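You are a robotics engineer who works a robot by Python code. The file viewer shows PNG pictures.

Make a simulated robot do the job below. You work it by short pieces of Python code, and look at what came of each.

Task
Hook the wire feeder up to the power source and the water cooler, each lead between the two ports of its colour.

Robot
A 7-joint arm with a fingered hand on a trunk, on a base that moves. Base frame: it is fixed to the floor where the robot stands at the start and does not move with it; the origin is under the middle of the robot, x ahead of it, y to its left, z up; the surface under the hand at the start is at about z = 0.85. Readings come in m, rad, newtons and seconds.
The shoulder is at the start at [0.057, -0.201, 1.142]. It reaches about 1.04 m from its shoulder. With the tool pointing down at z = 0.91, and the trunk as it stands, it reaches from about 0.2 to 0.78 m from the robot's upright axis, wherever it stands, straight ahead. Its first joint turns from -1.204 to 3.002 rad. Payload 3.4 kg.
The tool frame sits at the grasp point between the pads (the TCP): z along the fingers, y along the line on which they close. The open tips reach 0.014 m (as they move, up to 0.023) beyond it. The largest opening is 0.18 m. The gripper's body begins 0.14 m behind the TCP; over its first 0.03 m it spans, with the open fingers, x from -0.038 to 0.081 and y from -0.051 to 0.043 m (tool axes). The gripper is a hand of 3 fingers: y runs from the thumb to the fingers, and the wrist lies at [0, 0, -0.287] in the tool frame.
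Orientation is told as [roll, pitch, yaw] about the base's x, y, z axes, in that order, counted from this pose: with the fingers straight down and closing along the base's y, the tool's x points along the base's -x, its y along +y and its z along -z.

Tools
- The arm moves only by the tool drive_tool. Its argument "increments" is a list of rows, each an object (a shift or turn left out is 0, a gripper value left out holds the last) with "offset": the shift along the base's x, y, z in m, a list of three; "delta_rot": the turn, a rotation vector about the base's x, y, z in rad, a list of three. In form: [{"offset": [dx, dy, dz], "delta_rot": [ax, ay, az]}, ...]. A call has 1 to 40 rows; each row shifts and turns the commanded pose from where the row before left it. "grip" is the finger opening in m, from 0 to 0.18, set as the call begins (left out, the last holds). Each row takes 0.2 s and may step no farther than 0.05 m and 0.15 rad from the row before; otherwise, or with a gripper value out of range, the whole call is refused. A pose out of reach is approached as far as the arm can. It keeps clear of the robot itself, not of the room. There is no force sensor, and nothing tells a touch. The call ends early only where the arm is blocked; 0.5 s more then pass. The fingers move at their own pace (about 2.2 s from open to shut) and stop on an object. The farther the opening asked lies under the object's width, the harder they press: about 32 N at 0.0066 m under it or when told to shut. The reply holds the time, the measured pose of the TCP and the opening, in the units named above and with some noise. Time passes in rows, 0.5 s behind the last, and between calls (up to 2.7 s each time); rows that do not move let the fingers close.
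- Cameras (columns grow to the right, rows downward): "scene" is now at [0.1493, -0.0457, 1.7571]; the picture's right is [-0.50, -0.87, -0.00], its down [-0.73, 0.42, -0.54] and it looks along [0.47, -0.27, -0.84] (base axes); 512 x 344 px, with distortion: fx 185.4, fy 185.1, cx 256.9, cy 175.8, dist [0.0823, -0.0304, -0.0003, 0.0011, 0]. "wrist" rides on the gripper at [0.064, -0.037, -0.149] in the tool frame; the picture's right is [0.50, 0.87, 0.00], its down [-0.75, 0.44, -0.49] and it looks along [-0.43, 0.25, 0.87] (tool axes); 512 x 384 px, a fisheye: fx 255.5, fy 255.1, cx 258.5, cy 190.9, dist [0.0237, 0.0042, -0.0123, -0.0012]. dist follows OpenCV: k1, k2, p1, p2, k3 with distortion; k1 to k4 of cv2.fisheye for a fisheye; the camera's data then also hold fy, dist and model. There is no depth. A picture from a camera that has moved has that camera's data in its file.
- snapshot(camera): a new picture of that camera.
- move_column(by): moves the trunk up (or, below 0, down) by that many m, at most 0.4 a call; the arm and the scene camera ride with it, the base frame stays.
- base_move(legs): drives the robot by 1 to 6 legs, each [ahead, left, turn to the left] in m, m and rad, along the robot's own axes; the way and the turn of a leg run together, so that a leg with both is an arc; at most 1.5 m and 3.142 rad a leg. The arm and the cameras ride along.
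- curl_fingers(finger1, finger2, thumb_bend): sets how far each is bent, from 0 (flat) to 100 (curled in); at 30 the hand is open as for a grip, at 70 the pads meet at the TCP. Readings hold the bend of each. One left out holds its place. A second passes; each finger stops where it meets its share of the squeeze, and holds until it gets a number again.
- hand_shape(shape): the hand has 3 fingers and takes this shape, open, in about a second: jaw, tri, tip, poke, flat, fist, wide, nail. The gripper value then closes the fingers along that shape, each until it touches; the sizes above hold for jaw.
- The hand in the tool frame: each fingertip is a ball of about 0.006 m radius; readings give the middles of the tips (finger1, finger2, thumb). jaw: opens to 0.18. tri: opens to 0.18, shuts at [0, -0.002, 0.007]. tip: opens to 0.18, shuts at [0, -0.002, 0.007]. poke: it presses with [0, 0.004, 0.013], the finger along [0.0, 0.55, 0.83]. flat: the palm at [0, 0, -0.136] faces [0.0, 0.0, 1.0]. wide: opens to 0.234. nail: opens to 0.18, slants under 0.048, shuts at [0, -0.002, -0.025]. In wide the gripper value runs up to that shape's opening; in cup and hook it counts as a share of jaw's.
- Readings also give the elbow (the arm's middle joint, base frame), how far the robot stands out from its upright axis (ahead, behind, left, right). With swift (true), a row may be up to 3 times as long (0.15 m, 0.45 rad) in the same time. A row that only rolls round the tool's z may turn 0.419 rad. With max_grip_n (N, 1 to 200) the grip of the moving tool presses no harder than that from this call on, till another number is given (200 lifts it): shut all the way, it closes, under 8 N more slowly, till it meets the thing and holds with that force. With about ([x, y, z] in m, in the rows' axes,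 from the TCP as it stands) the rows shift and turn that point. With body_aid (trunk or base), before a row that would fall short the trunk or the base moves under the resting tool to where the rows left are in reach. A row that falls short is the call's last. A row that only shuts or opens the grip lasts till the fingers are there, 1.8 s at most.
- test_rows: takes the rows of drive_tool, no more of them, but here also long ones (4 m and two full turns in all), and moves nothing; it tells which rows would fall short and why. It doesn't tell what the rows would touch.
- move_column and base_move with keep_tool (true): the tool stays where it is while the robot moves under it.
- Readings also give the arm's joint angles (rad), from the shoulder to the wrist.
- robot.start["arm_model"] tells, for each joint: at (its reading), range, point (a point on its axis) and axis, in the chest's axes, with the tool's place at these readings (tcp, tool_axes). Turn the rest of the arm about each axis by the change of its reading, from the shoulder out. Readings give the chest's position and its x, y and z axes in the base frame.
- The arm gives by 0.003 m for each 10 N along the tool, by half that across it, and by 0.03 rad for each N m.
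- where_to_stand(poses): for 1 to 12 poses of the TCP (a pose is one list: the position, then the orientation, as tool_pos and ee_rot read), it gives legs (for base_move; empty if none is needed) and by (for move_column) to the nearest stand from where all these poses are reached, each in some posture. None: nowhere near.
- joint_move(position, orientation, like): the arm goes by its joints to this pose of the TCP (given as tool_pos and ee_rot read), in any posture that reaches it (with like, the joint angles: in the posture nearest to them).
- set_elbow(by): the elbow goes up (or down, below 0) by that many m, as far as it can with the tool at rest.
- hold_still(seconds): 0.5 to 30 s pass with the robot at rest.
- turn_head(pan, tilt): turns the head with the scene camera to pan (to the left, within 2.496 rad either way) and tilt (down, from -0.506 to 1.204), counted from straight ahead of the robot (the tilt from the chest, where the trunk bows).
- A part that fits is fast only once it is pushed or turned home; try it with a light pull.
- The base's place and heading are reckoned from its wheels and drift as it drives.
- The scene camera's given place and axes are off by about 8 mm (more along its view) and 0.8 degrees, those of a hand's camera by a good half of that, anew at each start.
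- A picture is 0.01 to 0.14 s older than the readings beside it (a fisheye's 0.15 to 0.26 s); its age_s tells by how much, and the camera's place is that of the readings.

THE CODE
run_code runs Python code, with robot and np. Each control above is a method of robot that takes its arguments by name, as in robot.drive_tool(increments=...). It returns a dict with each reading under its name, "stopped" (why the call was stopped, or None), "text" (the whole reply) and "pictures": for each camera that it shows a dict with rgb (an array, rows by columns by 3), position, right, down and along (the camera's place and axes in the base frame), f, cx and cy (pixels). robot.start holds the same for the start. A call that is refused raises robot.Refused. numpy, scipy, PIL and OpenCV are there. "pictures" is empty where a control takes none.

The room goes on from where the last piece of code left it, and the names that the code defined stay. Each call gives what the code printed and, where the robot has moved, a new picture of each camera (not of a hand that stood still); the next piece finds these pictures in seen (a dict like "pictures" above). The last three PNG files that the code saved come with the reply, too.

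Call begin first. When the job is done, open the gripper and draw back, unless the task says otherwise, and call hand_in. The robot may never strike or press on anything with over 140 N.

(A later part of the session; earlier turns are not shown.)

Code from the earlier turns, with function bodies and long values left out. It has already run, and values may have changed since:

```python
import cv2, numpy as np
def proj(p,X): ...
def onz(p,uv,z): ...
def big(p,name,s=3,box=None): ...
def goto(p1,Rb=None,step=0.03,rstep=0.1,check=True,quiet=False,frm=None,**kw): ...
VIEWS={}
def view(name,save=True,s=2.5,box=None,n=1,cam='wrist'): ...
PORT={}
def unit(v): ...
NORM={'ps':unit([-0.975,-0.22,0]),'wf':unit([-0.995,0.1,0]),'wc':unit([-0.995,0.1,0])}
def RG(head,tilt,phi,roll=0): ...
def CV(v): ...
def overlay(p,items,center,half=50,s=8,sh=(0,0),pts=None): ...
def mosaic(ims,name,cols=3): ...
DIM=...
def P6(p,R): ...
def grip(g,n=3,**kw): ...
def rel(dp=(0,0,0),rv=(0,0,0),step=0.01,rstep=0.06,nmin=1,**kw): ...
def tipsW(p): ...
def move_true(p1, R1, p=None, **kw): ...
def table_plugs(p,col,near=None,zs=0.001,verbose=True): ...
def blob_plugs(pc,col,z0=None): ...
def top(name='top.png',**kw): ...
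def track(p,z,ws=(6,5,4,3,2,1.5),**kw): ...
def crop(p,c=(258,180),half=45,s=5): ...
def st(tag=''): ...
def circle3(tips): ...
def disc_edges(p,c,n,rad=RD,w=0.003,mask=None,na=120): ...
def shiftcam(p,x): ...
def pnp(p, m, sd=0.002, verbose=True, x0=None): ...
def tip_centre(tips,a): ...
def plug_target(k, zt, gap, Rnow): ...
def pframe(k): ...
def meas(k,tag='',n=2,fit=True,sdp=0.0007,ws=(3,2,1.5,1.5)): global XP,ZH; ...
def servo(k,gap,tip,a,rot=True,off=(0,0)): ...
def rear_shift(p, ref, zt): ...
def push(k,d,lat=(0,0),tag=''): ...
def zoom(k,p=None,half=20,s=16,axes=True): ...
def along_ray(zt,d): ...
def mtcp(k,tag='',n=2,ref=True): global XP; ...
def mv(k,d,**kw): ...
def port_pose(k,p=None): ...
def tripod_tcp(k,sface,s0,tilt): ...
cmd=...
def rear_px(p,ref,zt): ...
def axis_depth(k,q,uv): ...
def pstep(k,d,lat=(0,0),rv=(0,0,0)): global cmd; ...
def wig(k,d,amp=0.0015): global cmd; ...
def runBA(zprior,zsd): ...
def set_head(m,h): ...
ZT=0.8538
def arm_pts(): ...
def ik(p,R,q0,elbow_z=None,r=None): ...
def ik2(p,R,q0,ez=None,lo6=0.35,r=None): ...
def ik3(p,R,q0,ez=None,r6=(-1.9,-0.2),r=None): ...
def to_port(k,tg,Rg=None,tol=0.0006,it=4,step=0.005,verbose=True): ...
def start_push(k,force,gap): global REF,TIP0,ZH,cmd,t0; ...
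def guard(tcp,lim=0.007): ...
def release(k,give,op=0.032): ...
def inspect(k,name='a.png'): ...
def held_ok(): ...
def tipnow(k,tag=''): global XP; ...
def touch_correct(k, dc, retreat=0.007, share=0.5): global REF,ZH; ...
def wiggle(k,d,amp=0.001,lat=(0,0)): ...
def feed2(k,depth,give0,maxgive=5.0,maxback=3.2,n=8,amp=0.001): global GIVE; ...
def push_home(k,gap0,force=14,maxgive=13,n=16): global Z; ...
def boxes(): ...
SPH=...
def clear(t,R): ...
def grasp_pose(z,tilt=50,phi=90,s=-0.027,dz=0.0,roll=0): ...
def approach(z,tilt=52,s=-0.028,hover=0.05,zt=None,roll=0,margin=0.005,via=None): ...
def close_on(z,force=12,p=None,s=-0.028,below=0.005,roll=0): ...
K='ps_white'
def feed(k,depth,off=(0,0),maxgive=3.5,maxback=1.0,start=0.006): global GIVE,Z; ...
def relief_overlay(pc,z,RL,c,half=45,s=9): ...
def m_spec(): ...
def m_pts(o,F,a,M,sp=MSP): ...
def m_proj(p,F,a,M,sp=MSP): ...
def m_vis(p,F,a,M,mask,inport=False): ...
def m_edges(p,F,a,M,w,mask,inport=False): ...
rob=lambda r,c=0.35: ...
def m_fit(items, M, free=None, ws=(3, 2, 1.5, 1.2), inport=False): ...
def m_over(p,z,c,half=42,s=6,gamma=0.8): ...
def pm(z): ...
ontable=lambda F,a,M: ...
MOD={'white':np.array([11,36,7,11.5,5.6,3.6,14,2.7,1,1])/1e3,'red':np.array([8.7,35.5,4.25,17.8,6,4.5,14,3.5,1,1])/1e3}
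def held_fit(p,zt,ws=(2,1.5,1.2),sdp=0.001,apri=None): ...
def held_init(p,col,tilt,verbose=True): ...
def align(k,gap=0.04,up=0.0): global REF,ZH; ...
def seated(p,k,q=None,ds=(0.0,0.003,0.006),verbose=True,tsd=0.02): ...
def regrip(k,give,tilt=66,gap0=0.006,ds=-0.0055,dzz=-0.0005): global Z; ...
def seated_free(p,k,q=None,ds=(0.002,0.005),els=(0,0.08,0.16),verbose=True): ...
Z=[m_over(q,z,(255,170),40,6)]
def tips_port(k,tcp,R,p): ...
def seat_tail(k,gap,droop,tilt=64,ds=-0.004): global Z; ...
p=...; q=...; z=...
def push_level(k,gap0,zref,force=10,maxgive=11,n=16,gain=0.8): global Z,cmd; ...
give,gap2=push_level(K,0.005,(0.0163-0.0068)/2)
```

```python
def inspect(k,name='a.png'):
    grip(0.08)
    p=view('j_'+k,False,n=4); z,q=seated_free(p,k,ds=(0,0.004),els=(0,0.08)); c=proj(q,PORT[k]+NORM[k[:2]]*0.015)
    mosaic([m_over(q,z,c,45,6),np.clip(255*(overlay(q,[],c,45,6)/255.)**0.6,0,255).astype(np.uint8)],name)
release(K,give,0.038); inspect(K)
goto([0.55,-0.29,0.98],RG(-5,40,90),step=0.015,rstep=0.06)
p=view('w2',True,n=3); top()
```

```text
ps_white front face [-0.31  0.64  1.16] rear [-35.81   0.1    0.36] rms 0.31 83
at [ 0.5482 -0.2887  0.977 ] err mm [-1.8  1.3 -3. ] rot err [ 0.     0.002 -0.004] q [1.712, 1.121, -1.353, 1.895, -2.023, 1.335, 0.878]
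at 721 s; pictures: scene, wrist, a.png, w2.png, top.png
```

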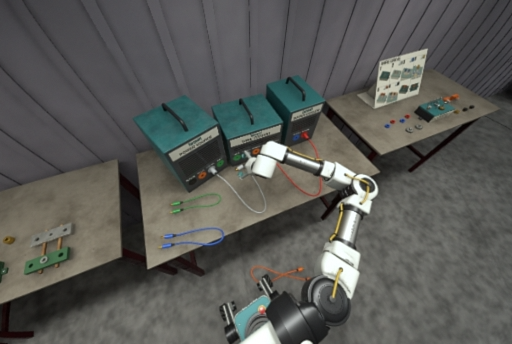

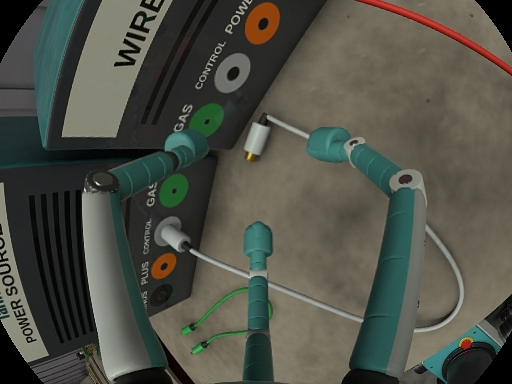

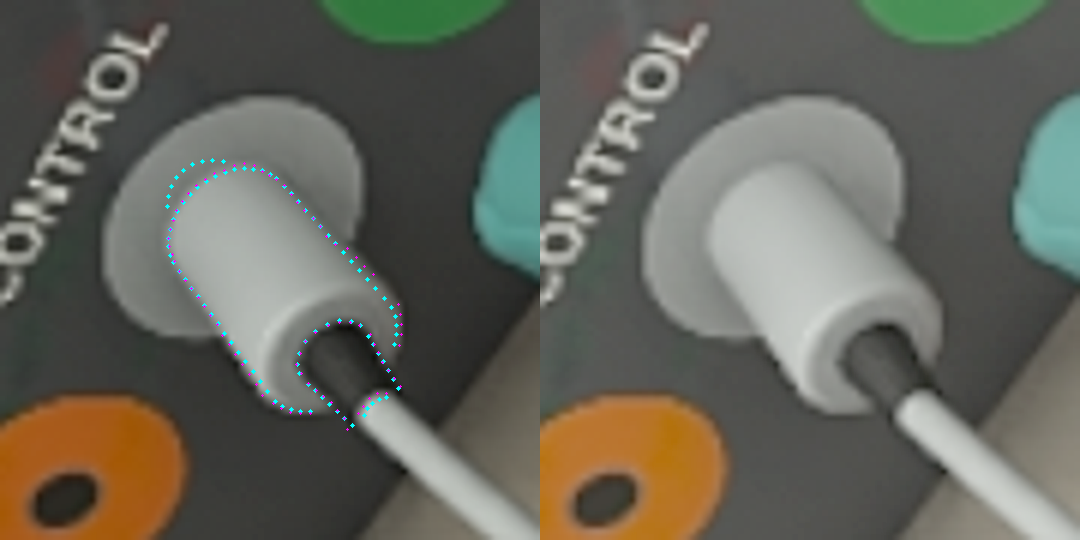

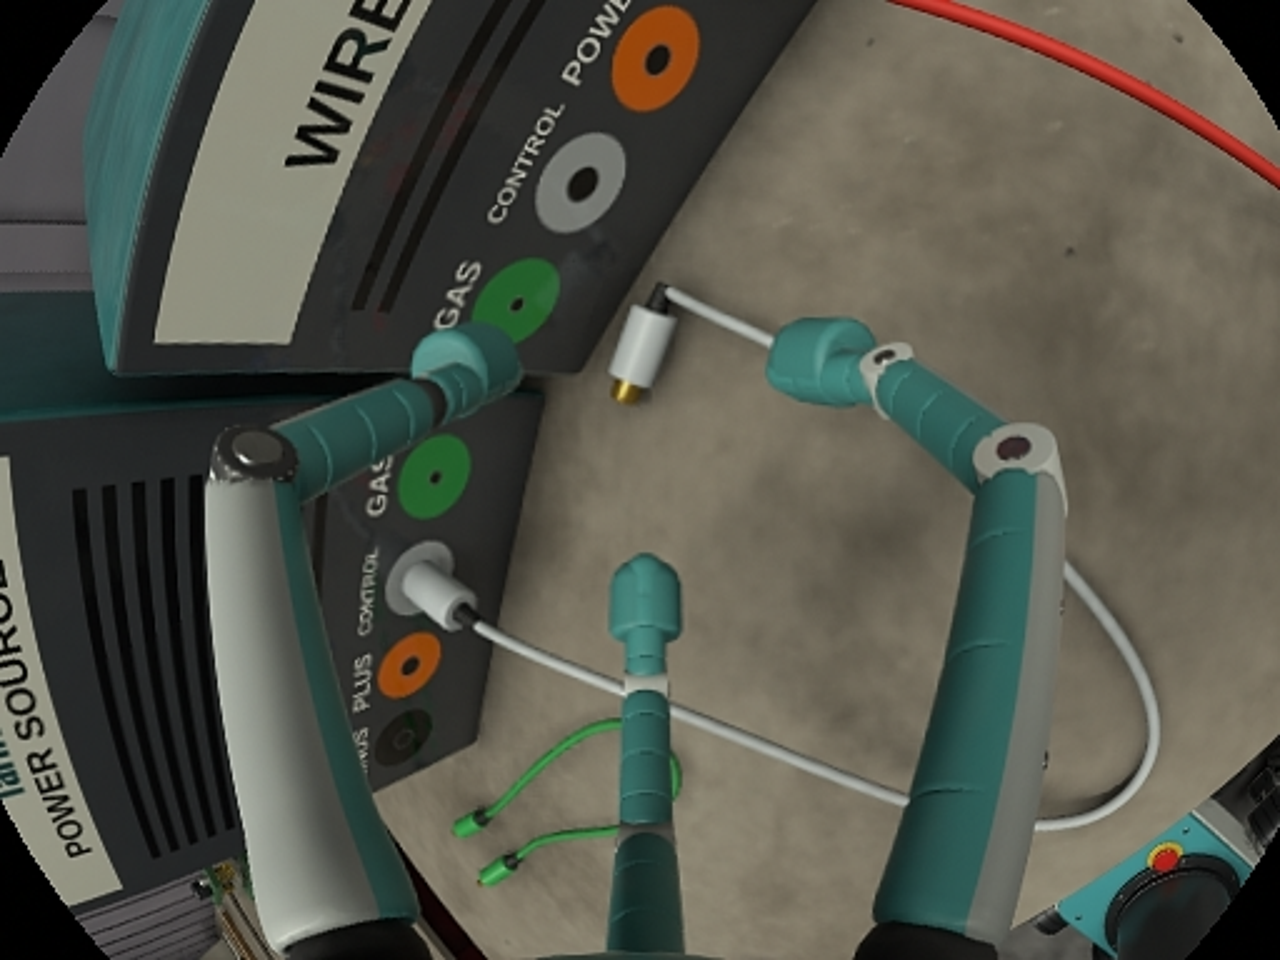

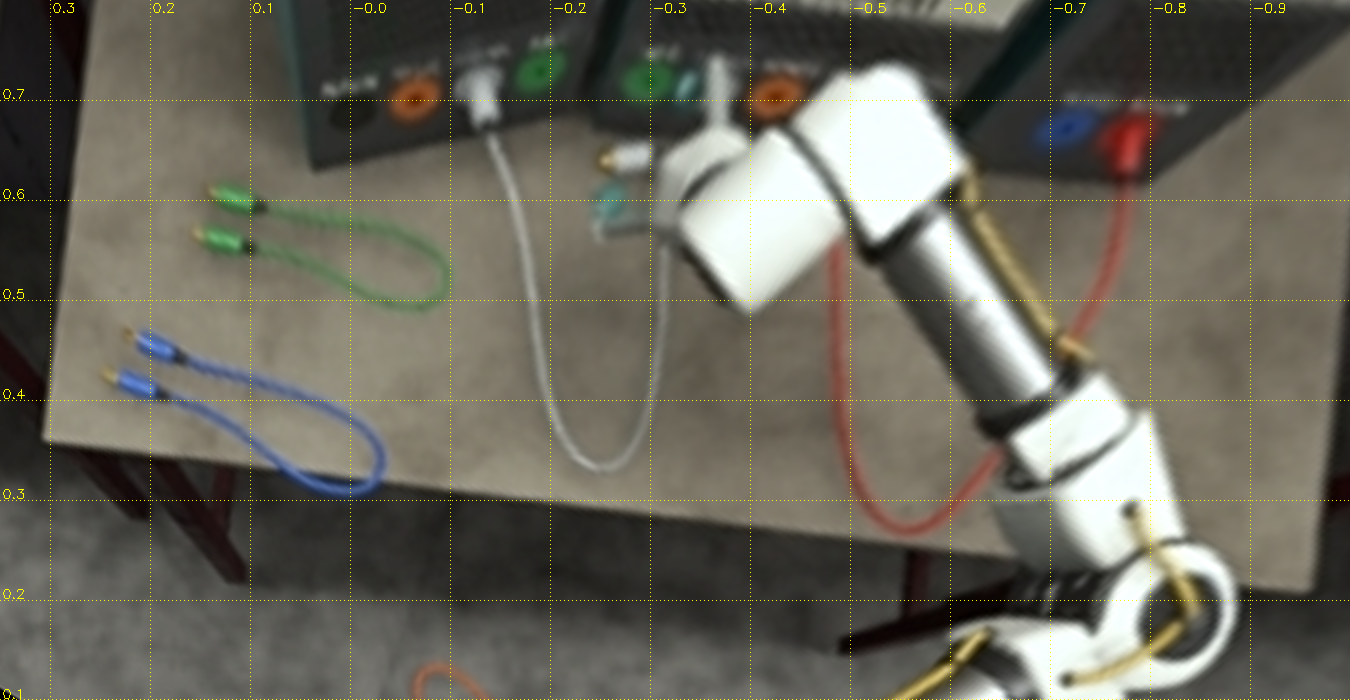

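```python
import inspect as _insp, types
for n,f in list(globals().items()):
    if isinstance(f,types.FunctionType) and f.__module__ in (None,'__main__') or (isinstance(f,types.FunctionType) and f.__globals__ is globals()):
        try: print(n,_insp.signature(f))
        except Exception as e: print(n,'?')
print({k:np.round(v,4) for k,v in PORT.items()})
print(DIM); print({k:np.round(v,4) for k,v in MOD.items()})
p=view('w3',True)
top('top.png')
```

```text
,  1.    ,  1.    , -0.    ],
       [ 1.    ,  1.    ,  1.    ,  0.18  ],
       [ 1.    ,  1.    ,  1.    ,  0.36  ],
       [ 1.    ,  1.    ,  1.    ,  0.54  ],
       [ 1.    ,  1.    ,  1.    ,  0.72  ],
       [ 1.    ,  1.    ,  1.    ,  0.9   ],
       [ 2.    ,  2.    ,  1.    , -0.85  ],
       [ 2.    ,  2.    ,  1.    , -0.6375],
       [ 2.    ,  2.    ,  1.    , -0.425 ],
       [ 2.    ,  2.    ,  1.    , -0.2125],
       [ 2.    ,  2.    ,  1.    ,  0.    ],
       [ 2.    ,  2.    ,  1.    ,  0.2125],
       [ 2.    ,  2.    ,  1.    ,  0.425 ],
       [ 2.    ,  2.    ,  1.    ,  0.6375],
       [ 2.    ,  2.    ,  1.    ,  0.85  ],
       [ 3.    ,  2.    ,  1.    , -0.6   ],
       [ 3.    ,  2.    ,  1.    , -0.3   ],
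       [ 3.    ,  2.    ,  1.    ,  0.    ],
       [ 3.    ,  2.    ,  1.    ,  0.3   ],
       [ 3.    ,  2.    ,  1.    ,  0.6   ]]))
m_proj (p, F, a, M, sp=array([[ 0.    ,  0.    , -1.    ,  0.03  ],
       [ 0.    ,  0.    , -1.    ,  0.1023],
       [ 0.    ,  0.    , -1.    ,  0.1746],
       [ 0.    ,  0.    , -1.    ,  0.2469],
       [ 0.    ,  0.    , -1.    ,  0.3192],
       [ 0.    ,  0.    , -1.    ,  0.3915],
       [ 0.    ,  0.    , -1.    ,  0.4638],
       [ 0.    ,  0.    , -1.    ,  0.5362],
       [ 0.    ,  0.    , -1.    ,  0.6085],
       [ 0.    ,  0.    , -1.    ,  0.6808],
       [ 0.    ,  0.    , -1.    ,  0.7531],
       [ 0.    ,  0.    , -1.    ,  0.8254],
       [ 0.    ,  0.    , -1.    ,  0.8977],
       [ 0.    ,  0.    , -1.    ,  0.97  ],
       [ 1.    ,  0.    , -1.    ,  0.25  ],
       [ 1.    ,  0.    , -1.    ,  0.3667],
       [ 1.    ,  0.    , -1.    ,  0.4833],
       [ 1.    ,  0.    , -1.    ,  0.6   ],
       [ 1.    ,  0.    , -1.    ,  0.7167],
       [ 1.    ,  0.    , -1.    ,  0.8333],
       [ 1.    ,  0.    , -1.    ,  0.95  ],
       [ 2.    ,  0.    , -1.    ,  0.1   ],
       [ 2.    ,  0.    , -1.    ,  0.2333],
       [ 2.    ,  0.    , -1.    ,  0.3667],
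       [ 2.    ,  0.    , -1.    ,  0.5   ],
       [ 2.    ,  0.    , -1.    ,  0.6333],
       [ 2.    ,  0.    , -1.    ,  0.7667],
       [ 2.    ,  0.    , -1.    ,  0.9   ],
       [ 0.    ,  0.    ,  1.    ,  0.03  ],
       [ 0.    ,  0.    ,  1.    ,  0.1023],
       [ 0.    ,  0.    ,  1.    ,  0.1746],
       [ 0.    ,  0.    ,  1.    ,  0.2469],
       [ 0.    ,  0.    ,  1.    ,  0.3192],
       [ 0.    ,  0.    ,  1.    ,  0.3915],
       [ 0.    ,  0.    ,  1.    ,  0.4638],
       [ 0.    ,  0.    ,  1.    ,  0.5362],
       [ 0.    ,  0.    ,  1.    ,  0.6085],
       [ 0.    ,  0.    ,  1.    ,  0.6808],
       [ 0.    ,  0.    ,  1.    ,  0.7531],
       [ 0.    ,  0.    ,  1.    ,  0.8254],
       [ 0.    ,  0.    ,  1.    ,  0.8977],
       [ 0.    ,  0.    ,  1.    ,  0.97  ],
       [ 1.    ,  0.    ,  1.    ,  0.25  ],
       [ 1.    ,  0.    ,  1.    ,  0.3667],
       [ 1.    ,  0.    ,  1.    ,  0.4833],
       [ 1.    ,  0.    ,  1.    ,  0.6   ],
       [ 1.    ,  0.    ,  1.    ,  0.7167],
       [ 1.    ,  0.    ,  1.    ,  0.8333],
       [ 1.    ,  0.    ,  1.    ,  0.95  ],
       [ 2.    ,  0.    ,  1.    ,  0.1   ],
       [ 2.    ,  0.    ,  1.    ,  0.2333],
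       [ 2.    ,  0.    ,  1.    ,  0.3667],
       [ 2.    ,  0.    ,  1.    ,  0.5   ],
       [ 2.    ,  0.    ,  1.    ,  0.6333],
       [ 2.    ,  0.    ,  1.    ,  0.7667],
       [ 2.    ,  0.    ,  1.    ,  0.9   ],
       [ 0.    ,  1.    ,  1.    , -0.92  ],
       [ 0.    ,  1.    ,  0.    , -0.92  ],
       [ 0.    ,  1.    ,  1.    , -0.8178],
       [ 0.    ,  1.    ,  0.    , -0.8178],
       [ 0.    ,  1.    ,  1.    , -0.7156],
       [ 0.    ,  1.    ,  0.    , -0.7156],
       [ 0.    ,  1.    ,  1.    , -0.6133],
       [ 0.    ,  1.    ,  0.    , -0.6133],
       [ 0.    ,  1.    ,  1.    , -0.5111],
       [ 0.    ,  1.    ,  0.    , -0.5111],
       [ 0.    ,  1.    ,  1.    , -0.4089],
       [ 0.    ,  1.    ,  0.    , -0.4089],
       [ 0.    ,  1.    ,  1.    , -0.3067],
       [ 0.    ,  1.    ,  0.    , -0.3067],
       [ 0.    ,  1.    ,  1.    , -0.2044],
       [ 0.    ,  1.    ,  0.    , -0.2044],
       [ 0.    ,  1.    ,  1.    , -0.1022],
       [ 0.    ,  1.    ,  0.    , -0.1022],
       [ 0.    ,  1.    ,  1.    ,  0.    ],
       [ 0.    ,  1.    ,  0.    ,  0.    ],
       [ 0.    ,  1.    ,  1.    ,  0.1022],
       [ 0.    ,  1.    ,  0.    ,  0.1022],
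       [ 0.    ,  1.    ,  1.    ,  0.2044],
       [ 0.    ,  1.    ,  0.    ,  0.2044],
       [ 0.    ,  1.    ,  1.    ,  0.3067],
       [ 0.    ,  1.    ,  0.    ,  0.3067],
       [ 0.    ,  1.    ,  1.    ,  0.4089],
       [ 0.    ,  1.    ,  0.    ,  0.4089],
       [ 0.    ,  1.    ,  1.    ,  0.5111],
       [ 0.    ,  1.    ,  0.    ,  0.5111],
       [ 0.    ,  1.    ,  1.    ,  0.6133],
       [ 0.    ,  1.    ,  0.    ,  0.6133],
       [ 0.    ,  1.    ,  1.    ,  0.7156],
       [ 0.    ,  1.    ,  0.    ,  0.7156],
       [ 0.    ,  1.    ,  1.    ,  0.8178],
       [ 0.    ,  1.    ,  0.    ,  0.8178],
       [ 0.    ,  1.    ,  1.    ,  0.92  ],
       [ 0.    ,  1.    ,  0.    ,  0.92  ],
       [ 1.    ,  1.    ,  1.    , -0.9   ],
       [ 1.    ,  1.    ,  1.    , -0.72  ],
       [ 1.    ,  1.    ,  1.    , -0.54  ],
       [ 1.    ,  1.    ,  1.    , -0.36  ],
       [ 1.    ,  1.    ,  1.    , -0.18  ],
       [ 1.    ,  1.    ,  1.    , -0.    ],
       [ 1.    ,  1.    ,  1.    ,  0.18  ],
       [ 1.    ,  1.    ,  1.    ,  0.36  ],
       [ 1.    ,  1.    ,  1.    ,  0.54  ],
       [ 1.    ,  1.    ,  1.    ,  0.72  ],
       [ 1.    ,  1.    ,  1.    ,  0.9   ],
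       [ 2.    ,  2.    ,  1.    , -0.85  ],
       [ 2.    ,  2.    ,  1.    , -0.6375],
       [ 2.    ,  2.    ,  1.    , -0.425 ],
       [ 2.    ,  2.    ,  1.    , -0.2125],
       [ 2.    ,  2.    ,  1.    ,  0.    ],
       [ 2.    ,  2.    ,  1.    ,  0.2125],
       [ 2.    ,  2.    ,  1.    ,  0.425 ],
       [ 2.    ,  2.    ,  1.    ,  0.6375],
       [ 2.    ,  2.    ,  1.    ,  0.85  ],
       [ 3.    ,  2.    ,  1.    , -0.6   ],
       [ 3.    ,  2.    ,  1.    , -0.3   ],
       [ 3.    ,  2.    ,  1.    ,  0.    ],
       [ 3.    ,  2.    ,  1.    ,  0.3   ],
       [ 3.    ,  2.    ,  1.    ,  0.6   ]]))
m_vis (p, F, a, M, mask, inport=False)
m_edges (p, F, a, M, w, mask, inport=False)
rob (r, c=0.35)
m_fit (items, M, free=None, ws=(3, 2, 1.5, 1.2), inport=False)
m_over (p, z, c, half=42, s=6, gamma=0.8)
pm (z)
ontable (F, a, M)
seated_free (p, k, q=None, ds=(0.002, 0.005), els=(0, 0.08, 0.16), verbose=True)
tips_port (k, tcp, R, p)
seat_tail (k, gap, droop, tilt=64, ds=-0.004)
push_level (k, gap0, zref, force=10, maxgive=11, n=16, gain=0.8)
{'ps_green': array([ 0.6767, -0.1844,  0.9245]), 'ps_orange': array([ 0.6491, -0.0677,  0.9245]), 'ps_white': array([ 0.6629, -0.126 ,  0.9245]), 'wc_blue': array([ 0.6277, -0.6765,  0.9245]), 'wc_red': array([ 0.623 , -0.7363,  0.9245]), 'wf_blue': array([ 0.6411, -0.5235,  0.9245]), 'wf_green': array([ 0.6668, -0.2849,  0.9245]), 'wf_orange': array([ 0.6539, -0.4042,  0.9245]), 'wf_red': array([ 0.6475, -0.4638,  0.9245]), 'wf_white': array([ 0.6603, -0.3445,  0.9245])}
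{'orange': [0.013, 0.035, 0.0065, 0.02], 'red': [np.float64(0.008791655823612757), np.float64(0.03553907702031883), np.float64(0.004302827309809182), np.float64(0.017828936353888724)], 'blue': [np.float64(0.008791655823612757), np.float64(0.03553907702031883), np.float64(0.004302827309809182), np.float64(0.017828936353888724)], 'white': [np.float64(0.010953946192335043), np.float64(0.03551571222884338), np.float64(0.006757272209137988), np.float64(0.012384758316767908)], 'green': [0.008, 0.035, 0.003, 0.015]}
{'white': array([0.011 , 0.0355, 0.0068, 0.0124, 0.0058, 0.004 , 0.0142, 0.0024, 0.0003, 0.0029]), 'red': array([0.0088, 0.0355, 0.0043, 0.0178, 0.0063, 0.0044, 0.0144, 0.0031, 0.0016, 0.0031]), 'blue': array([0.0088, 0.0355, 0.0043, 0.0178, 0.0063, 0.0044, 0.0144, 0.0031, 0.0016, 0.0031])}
at 722 s; pictures: scene, wrist, w3.png, top.png
```

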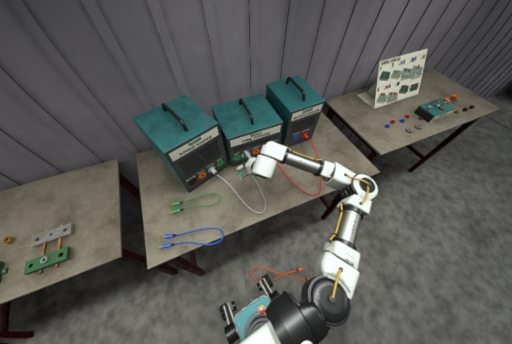

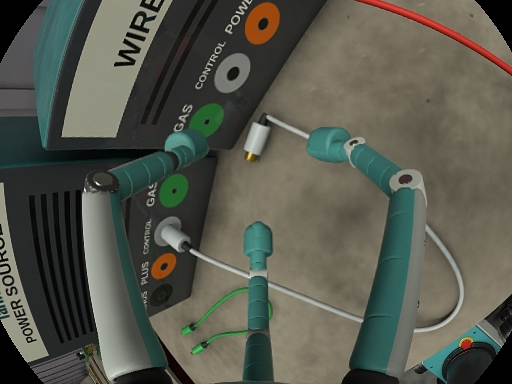

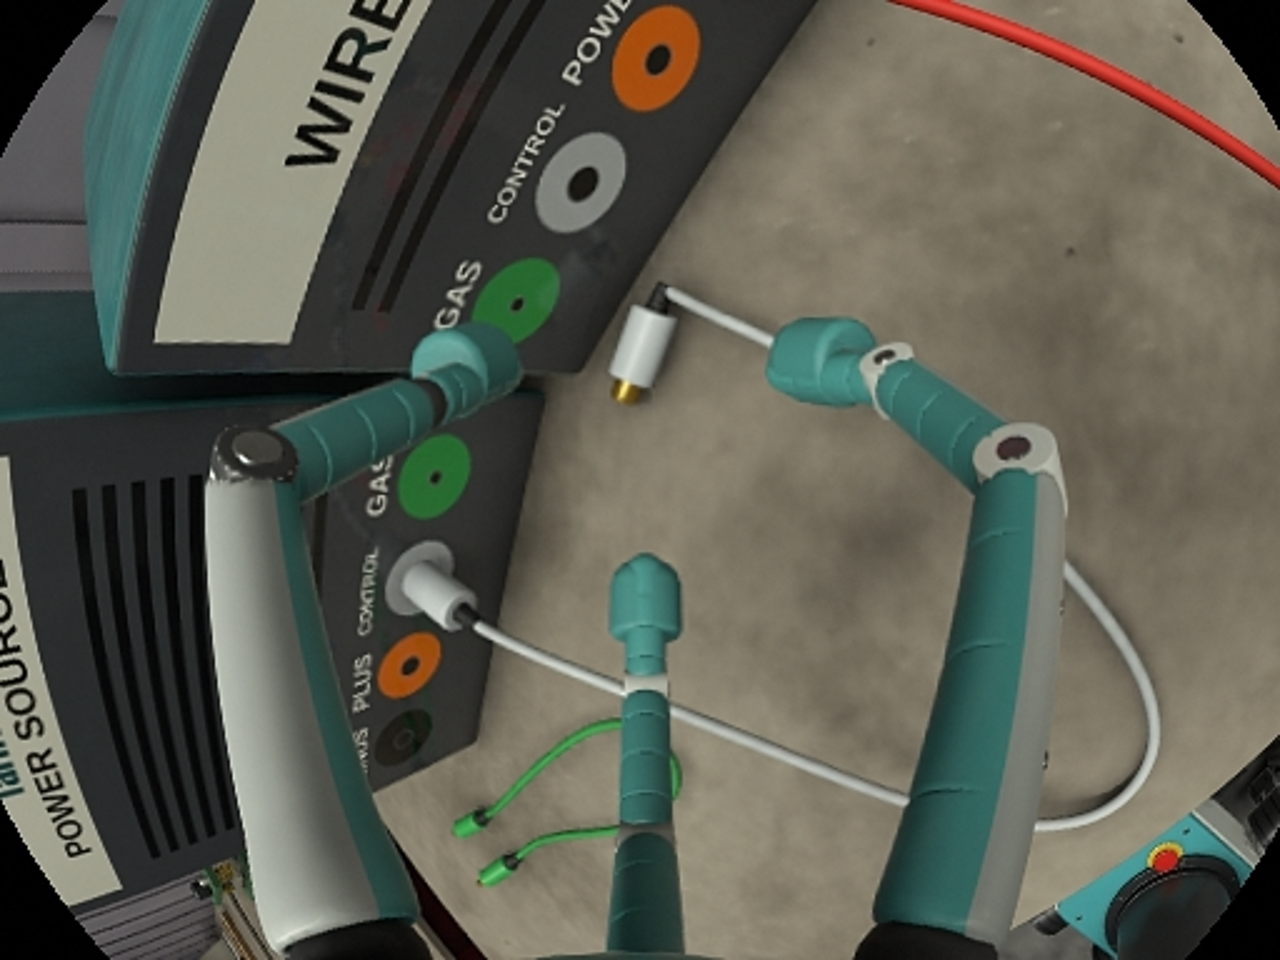

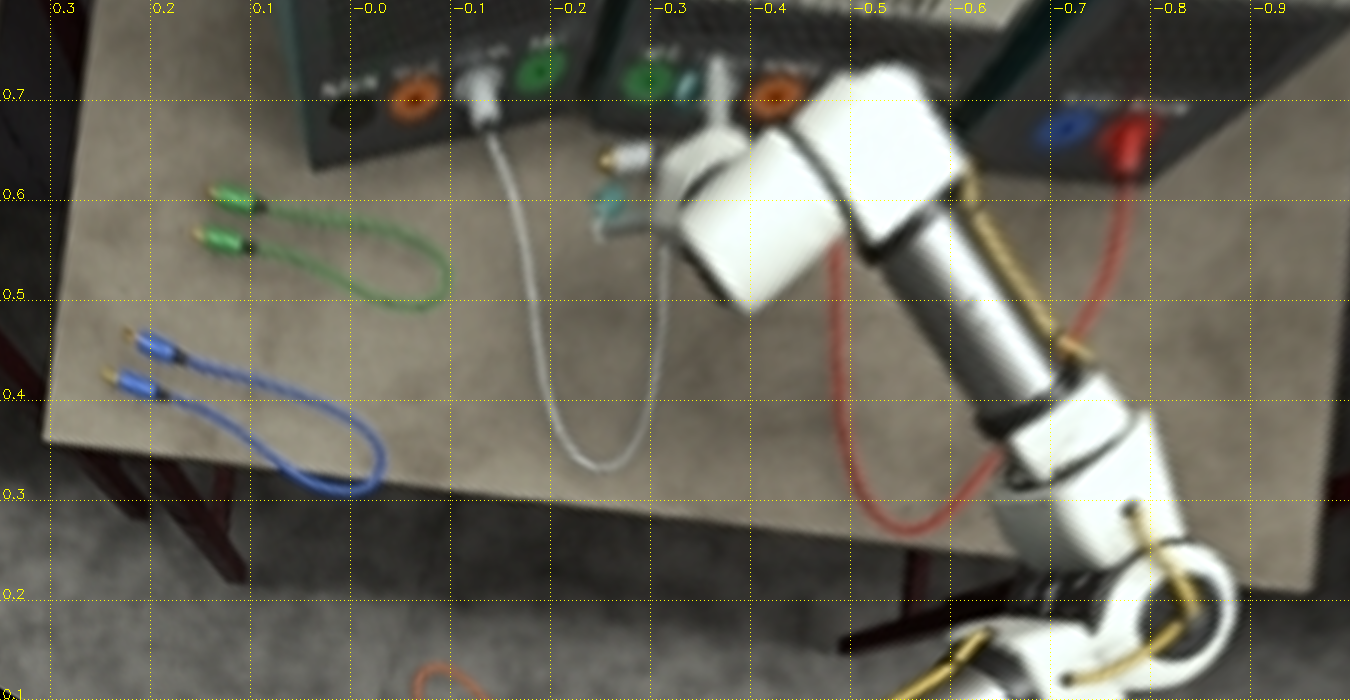

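```python
def _sig(f):
    s=_insp.signature(f); out=[]
    for n,p_ in s.parameters.items():
        if p_.default is _insp._empty: out.append(n)
        else:
            d=repr(p_.default)
            out.append(n+'='+(d if len(d)<30 else '..'))
    return ','.join(out)
for n,f in list(globals().items()):
    if isinstance(f,types.FunctionType) and f.__globals__ is globals():
        print(n+'('+_sig(f)+')',end='; ')
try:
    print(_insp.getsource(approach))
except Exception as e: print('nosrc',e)
```

```text
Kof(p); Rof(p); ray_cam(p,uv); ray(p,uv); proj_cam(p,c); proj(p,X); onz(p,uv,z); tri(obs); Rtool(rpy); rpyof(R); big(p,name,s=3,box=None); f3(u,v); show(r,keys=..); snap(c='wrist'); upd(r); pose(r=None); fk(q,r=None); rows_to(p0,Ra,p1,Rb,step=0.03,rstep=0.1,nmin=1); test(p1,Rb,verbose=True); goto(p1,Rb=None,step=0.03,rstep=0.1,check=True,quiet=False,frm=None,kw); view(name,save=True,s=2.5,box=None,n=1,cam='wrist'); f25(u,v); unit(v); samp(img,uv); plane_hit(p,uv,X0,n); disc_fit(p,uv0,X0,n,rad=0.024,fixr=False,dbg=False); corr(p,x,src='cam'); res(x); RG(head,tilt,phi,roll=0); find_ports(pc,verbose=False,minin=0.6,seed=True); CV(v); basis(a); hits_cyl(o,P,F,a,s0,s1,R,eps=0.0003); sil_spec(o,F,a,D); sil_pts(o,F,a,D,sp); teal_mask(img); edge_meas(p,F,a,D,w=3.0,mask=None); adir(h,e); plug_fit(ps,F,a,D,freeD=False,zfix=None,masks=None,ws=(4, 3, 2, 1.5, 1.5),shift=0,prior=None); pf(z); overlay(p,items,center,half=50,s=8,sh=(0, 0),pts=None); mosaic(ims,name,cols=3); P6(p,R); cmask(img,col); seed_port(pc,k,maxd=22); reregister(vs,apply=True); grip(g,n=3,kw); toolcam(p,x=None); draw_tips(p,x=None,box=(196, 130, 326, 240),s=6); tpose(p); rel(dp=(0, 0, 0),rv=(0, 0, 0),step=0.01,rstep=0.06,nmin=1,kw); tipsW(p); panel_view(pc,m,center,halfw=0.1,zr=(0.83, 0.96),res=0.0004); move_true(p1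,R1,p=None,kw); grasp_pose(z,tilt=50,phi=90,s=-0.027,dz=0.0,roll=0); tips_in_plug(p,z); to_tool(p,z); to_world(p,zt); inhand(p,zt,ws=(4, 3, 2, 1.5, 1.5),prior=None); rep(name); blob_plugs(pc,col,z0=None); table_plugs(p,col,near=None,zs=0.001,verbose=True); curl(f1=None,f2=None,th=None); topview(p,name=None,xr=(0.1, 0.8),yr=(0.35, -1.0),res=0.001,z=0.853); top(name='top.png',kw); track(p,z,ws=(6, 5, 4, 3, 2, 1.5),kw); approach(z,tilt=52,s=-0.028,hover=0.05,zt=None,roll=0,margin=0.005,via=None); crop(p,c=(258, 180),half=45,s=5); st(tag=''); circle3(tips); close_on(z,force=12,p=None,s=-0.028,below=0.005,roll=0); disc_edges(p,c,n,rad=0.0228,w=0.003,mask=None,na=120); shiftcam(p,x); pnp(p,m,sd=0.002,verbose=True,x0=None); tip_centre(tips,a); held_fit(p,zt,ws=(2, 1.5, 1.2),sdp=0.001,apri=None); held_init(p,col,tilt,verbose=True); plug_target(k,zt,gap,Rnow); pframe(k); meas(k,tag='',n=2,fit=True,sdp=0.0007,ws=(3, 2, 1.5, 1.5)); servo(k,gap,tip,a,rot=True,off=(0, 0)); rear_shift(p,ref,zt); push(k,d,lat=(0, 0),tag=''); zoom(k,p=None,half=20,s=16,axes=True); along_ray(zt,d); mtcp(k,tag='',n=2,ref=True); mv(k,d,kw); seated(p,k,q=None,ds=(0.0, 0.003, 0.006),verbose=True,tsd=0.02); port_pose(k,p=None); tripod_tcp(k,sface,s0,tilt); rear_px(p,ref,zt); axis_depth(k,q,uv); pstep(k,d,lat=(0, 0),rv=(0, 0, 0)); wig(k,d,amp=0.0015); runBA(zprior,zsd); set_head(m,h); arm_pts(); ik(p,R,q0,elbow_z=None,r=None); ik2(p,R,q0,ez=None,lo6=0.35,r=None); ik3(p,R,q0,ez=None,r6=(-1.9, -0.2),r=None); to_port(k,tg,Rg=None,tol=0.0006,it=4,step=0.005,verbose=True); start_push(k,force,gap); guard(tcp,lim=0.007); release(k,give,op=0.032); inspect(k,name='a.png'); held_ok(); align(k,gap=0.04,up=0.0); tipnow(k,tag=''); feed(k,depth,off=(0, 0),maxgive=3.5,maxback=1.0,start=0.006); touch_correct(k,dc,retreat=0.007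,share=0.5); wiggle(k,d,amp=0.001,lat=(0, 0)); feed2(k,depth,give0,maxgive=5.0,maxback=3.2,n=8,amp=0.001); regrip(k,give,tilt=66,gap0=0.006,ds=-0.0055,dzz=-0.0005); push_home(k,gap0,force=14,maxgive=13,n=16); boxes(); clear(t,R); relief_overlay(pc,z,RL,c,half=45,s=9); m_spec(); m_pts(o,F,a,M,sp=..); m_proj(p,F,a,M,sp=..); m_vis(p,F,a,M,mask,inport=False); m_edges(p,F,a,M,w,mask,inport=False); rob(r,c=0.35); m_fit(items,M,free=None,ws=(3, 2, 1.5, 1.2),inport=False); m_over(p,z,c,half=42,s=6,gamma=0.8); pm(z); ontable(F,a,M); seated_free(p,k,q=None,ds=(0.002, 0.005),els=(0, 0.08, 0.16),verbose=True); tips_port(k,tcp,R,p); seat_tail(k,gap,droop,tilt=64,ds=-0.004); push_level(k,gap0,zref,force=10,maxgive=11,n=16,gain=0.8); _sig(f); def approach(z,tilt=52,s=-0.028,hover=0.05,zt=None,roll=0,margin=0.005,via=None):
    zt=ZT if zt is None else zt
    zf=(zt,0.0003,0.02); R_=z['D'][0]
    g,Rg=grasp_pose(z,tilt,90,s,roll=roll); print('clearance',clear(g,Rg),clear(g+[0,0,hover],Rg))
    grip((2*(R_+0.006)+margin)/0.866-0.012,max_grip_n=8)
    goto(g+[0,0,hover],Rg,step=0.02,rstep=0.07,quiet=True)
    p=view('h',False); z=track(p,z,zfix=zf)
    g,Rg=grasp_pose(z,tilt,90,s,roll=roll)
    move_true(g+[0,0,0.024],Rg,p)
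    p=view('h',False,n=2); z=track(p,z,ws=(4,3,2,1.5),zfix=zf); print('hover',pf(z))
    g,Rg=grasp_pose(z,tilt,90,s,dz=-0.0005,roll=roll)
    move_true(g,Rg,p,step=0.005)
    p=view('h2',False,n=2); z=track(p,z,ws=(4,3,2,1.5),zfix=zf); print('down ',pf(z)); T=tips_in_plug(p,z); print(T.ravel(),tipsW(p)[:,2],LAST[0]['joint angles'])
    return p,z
at 722 s; pictures: none, as the robot has not moved
```

```python
p=VIEWS['w3']; pc=CV(p)
zs=table_plugs(p,'white',near=(0.642,-0.28),zs=0.0003)
for uv in [(668,292),(720,317),(768,341),(1068,565),(1120,630),(1155,730)]:
    print(uv,np.round(onz(pc,np.array(uv)/2.5-0.3,ZT+0.003),4))
print(SPH)
```

```text
white F=[ 0.6335 -0.2676  0.8647] head=98.1 elev=0.4 D=[10.95 35.52  6.76 12.38] rms=0.28 n=58 sd=[0.22 0.18 0.29],[0.8 1. ]
(668, 292) [ 0.641  -0.3129  0.8568]
(720, 317) [ 0.6093 -0.3157  0.8568]
(768, 341) [ 0.5823 -0.318   0.8568]
(1068, 565) [ 0.4223 -0.314   0.8568]
(1120, 630) [ 0.3871 -0.3068  0.8568]
(1155, 730) [ 0.343  -0.2845  0.8568]
[((0.072, -0.04, -0.156), 0.035), ((0.06, -0.035, -0.2), 0.035), ((0, 0, -0.165), 0.055), ((0, 0, -0.25), 0.05), ((0, 0, -0.34), 0.075), ((0.056, 0.033, -0.06), 0.012), ((-0.056, 0.033, -0.06), 0.012), ((0, -0.065, -0.06), 0.012)]
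at 722 s; pictures: none, as the robot has not moved
```

```python
C=np.array([0.600,-0.3165,ZT+0.0043]); Rg=RG(5,38,90)
def cord_tcp(C,Rg,r):  # side tips' midpoint at C when tips radius is r
    return C-Rg@np.array([0,0.5*r,0.007])
g=cord_tcp(C,Rg,0.02); print(g,clear(g,Rg))
grip(0.032,max_grip_n=8)
goto(g+[0,0,0.04],Rg,step=0.015,rstep=0.05)
p=view('h',False); move_true(g+[0,0,0.012],Rg,p,step=0.006)
p=view('h',True,n=2); print(tipsW(p))
```

```text
[ 0.6036 -0.3162  0.8698] (np.float64(0.031), ('table', 5))
at [ 0.6069 -0.3181  0.9114] err mm [ 3.3 -1.9  1.6] rot err [0.002 0.001 0.002] q [1.613, 1.108, -1.412, 1.635, -1.906, 1.061, 0.497]
[[ 0.5981 -0.336   0.8682]
 [ 0.5946 -0.2989  0.8686]
 [ 0.6227 -0.3155  0.8884]]
at 729 s; pictures: scene, wrist, h.png
```

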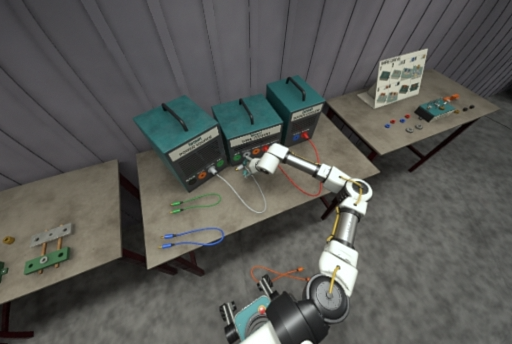

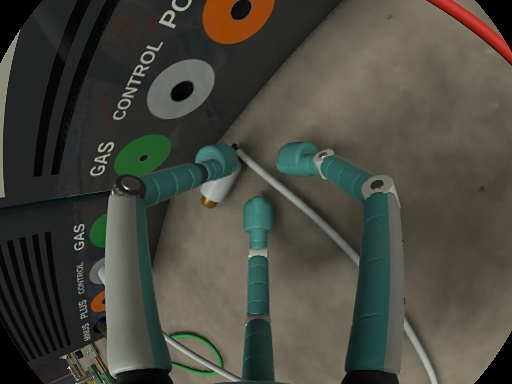

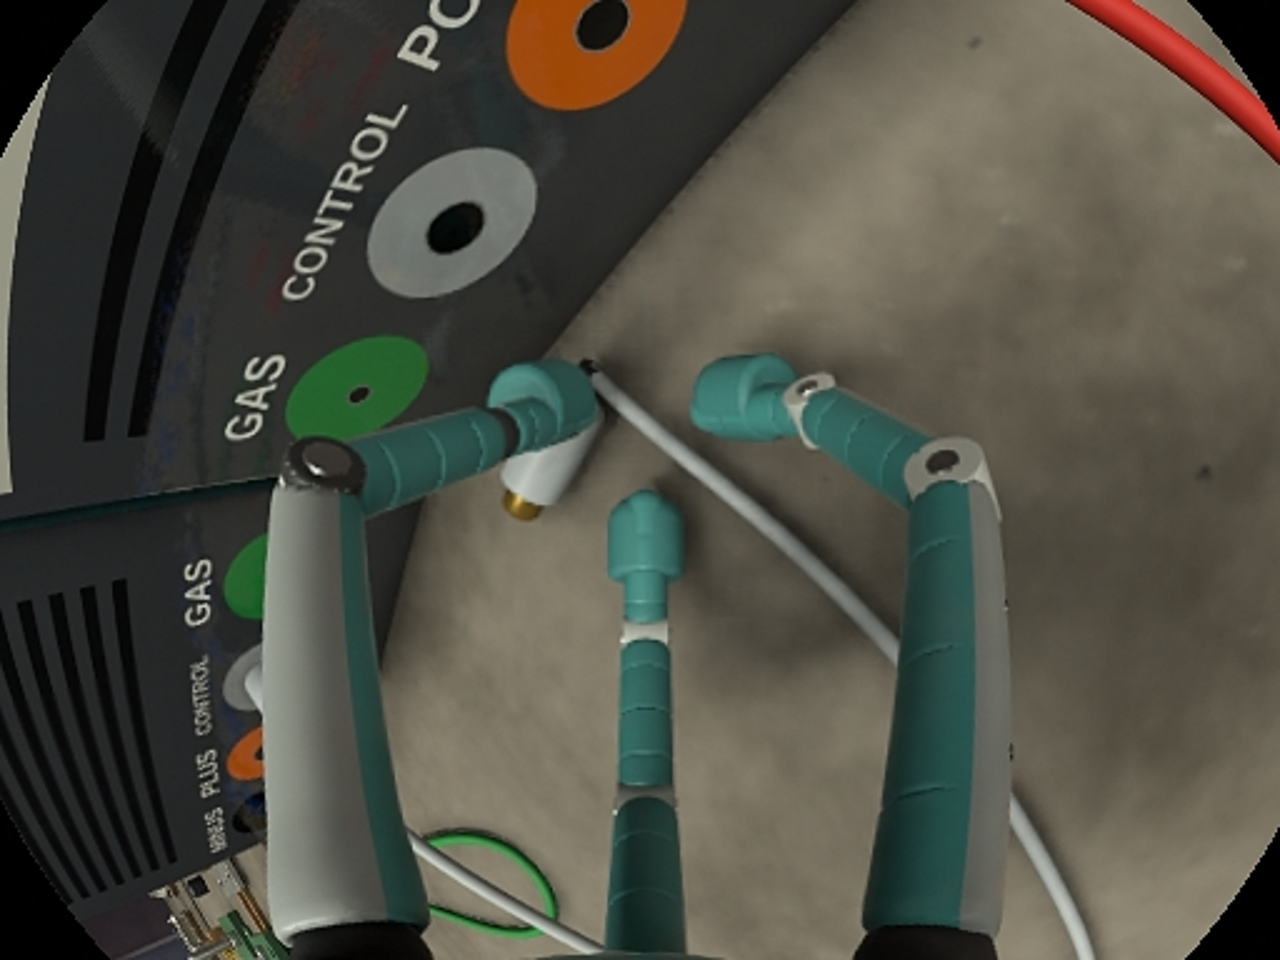

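```python
ims=[]
tz=tipsW(p)[:2,2]; rel([0,0,ZT+0.0050-tz.min()],step=0.003); st('low')
grip(0.012,max_grip_n=8); p=st('part')
tz=tipsW(p)[:2,2]; rel([0,0,ZT+0.0040-tz.min()],step=0.003); st('low2')
grip(0.0,n=1,max_grip_n=8); p=st('shut')
rel([-0.01,0,0.015],step=0.004); p=st('lift')
mosaic(ims,'a.png')
```

```text
low tcp [ 0.6009 -0.3185  0.8718] tips [ 18.6  11.3   7.7 -18.6  11.2   7.2   0.4 -21.9   8. ] tipz [0.8588 0.8592 0.879 ] op 0.0302
part tcp [ 0.6009 -0.3185  0.8718] tips [ 11.7   6.5   8.1 -11.5   5.5   7.    0.  -12.3   7.2] tipz [0.8614 0.8629 0.8737] op 0.0109
low2 tcp [ 0.5997 -0.316   0.8686] tips [ 11.7   6.5   8.1 -10.1   5.7   6.4  -0.1 -13.8   8.4] tipz [0.8582 0.8601 0.8705] op 0.0109
shut tcp [ 0.5998 -0.3161  0.8685] tips [ 6.9  4.2  9.6 -7.4  4.   7.9 -0.1 -3.7  8.8] tipz [0.8584 0.8599 0.8639] op 0.0
lift tcp [ 0.5917 -0.3166  0.8832] tips [ 6.9  4.2  9.6 -7.4  4.   7.9 -0.7 -3.3  7.8] tipz [0.873  0.8745 0.8791] op 0.0
at 737 s; pictures: scene, wrist, a.png
```

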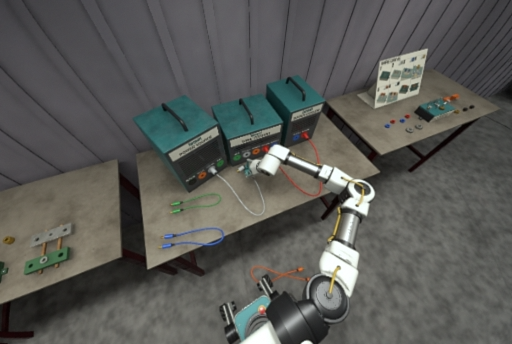

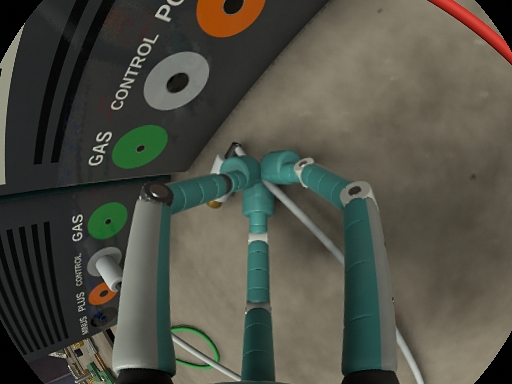

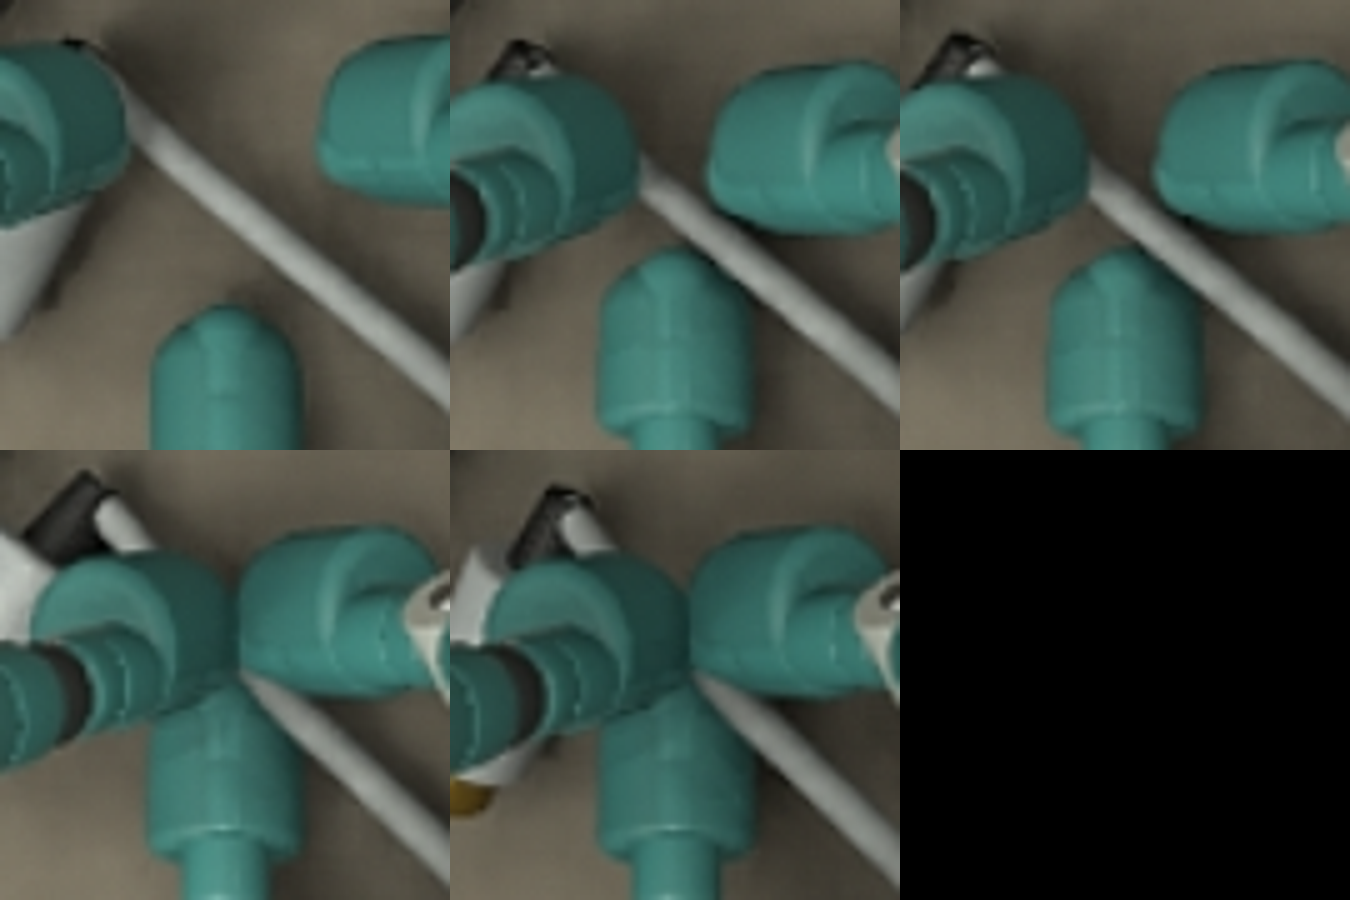

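```python
rel([-0.06,-0.012,-0.003],step=0.008); ims=[]; st('a')
rel([-0.06,-0.012,-0.004],step=0.008); p=st('b')
big(p,'h.png',2.5)
```

```text
a tcp [ 0.5295 -0.328   0.8808] tips [ 6.9  4.2  9.6 -7.4  4.   7.9 -0.7 -3.3  7.8] tipz [0.8707 0.8721 0.8767] op 0.0
b tcp [ 0.4698 -0.3395  0.8762] tips [ 6.9  4.2  9.6 -7.4  4.   7.9 -0.7 -3.3  7.8] tipz [0.8661 0.8676 0.8721] op 0.0
at 742 s; pictures: scene, wrist, h.png
```

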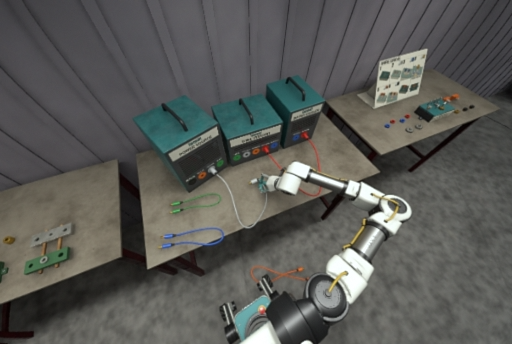

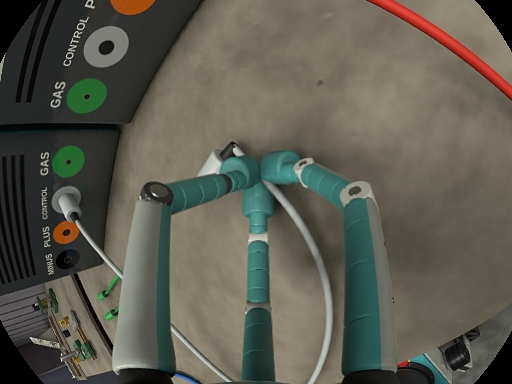

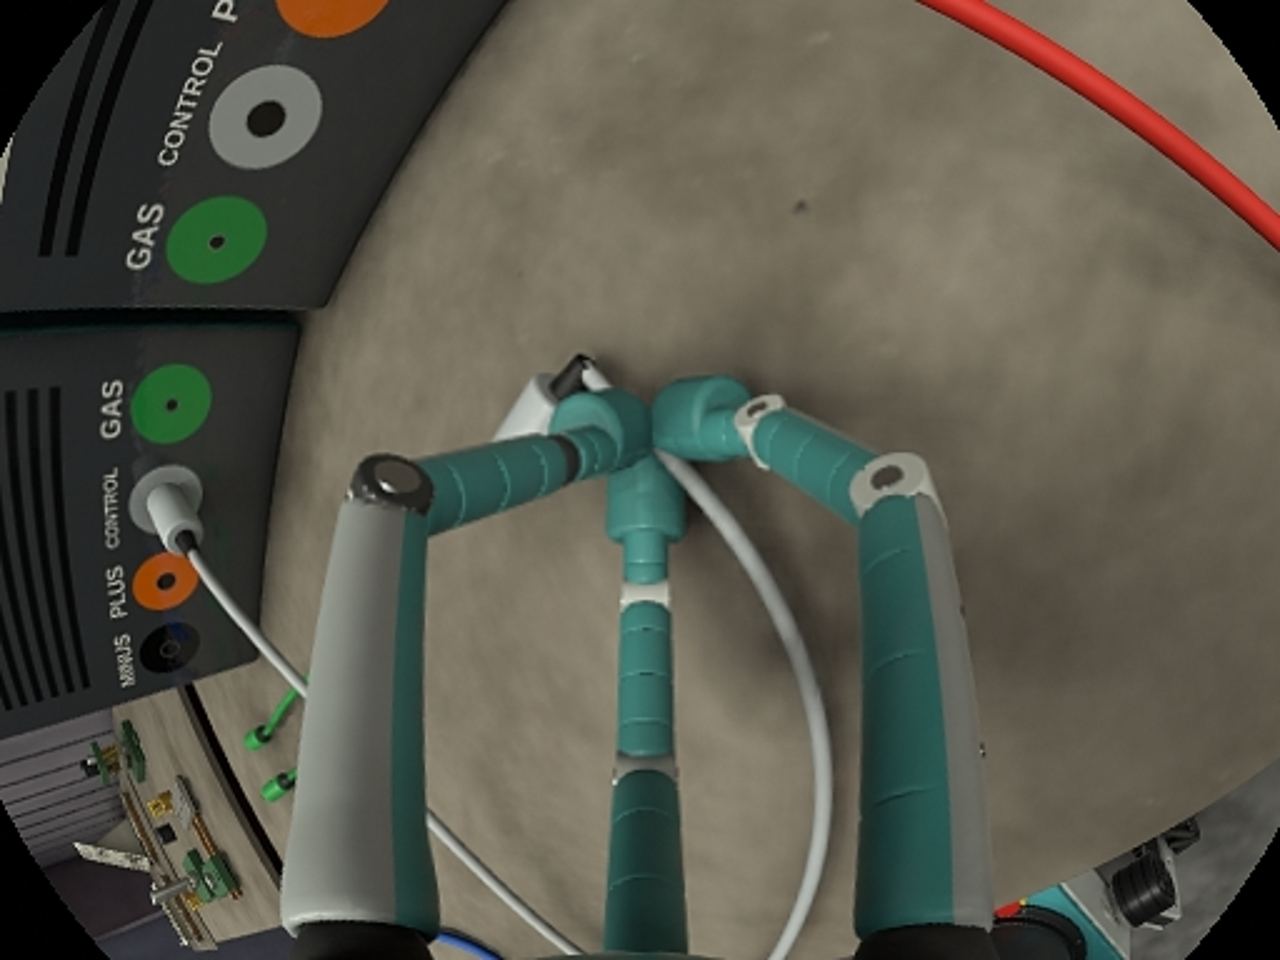

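```python
rel([0.045,0.02,0.04],step=0.008); ims=[]; st('a')
rel([0.02,0.0,0.035],step=0.008); p=st('b')
big(p,'h.png',2.5)
```

```text
a tcp [ 0.5147 -0.3207  0.9151] tips [ 6.9  4.2  9.6 -7.4  4.   7.9  0.1 -2.3  7.4] tipz [0.905  0.9064 0.9107] op 0.0
b tcp [ 0.5352 -0.3197  0.9517] tips [ 6.9  4.2  9.6 -7.4  4.   7.9  0.1 -2.3  7.4] tipz [0.9416 0.943  0.9473] op 0.0
at 749 s; pictures: scene, wrist, h.png
```

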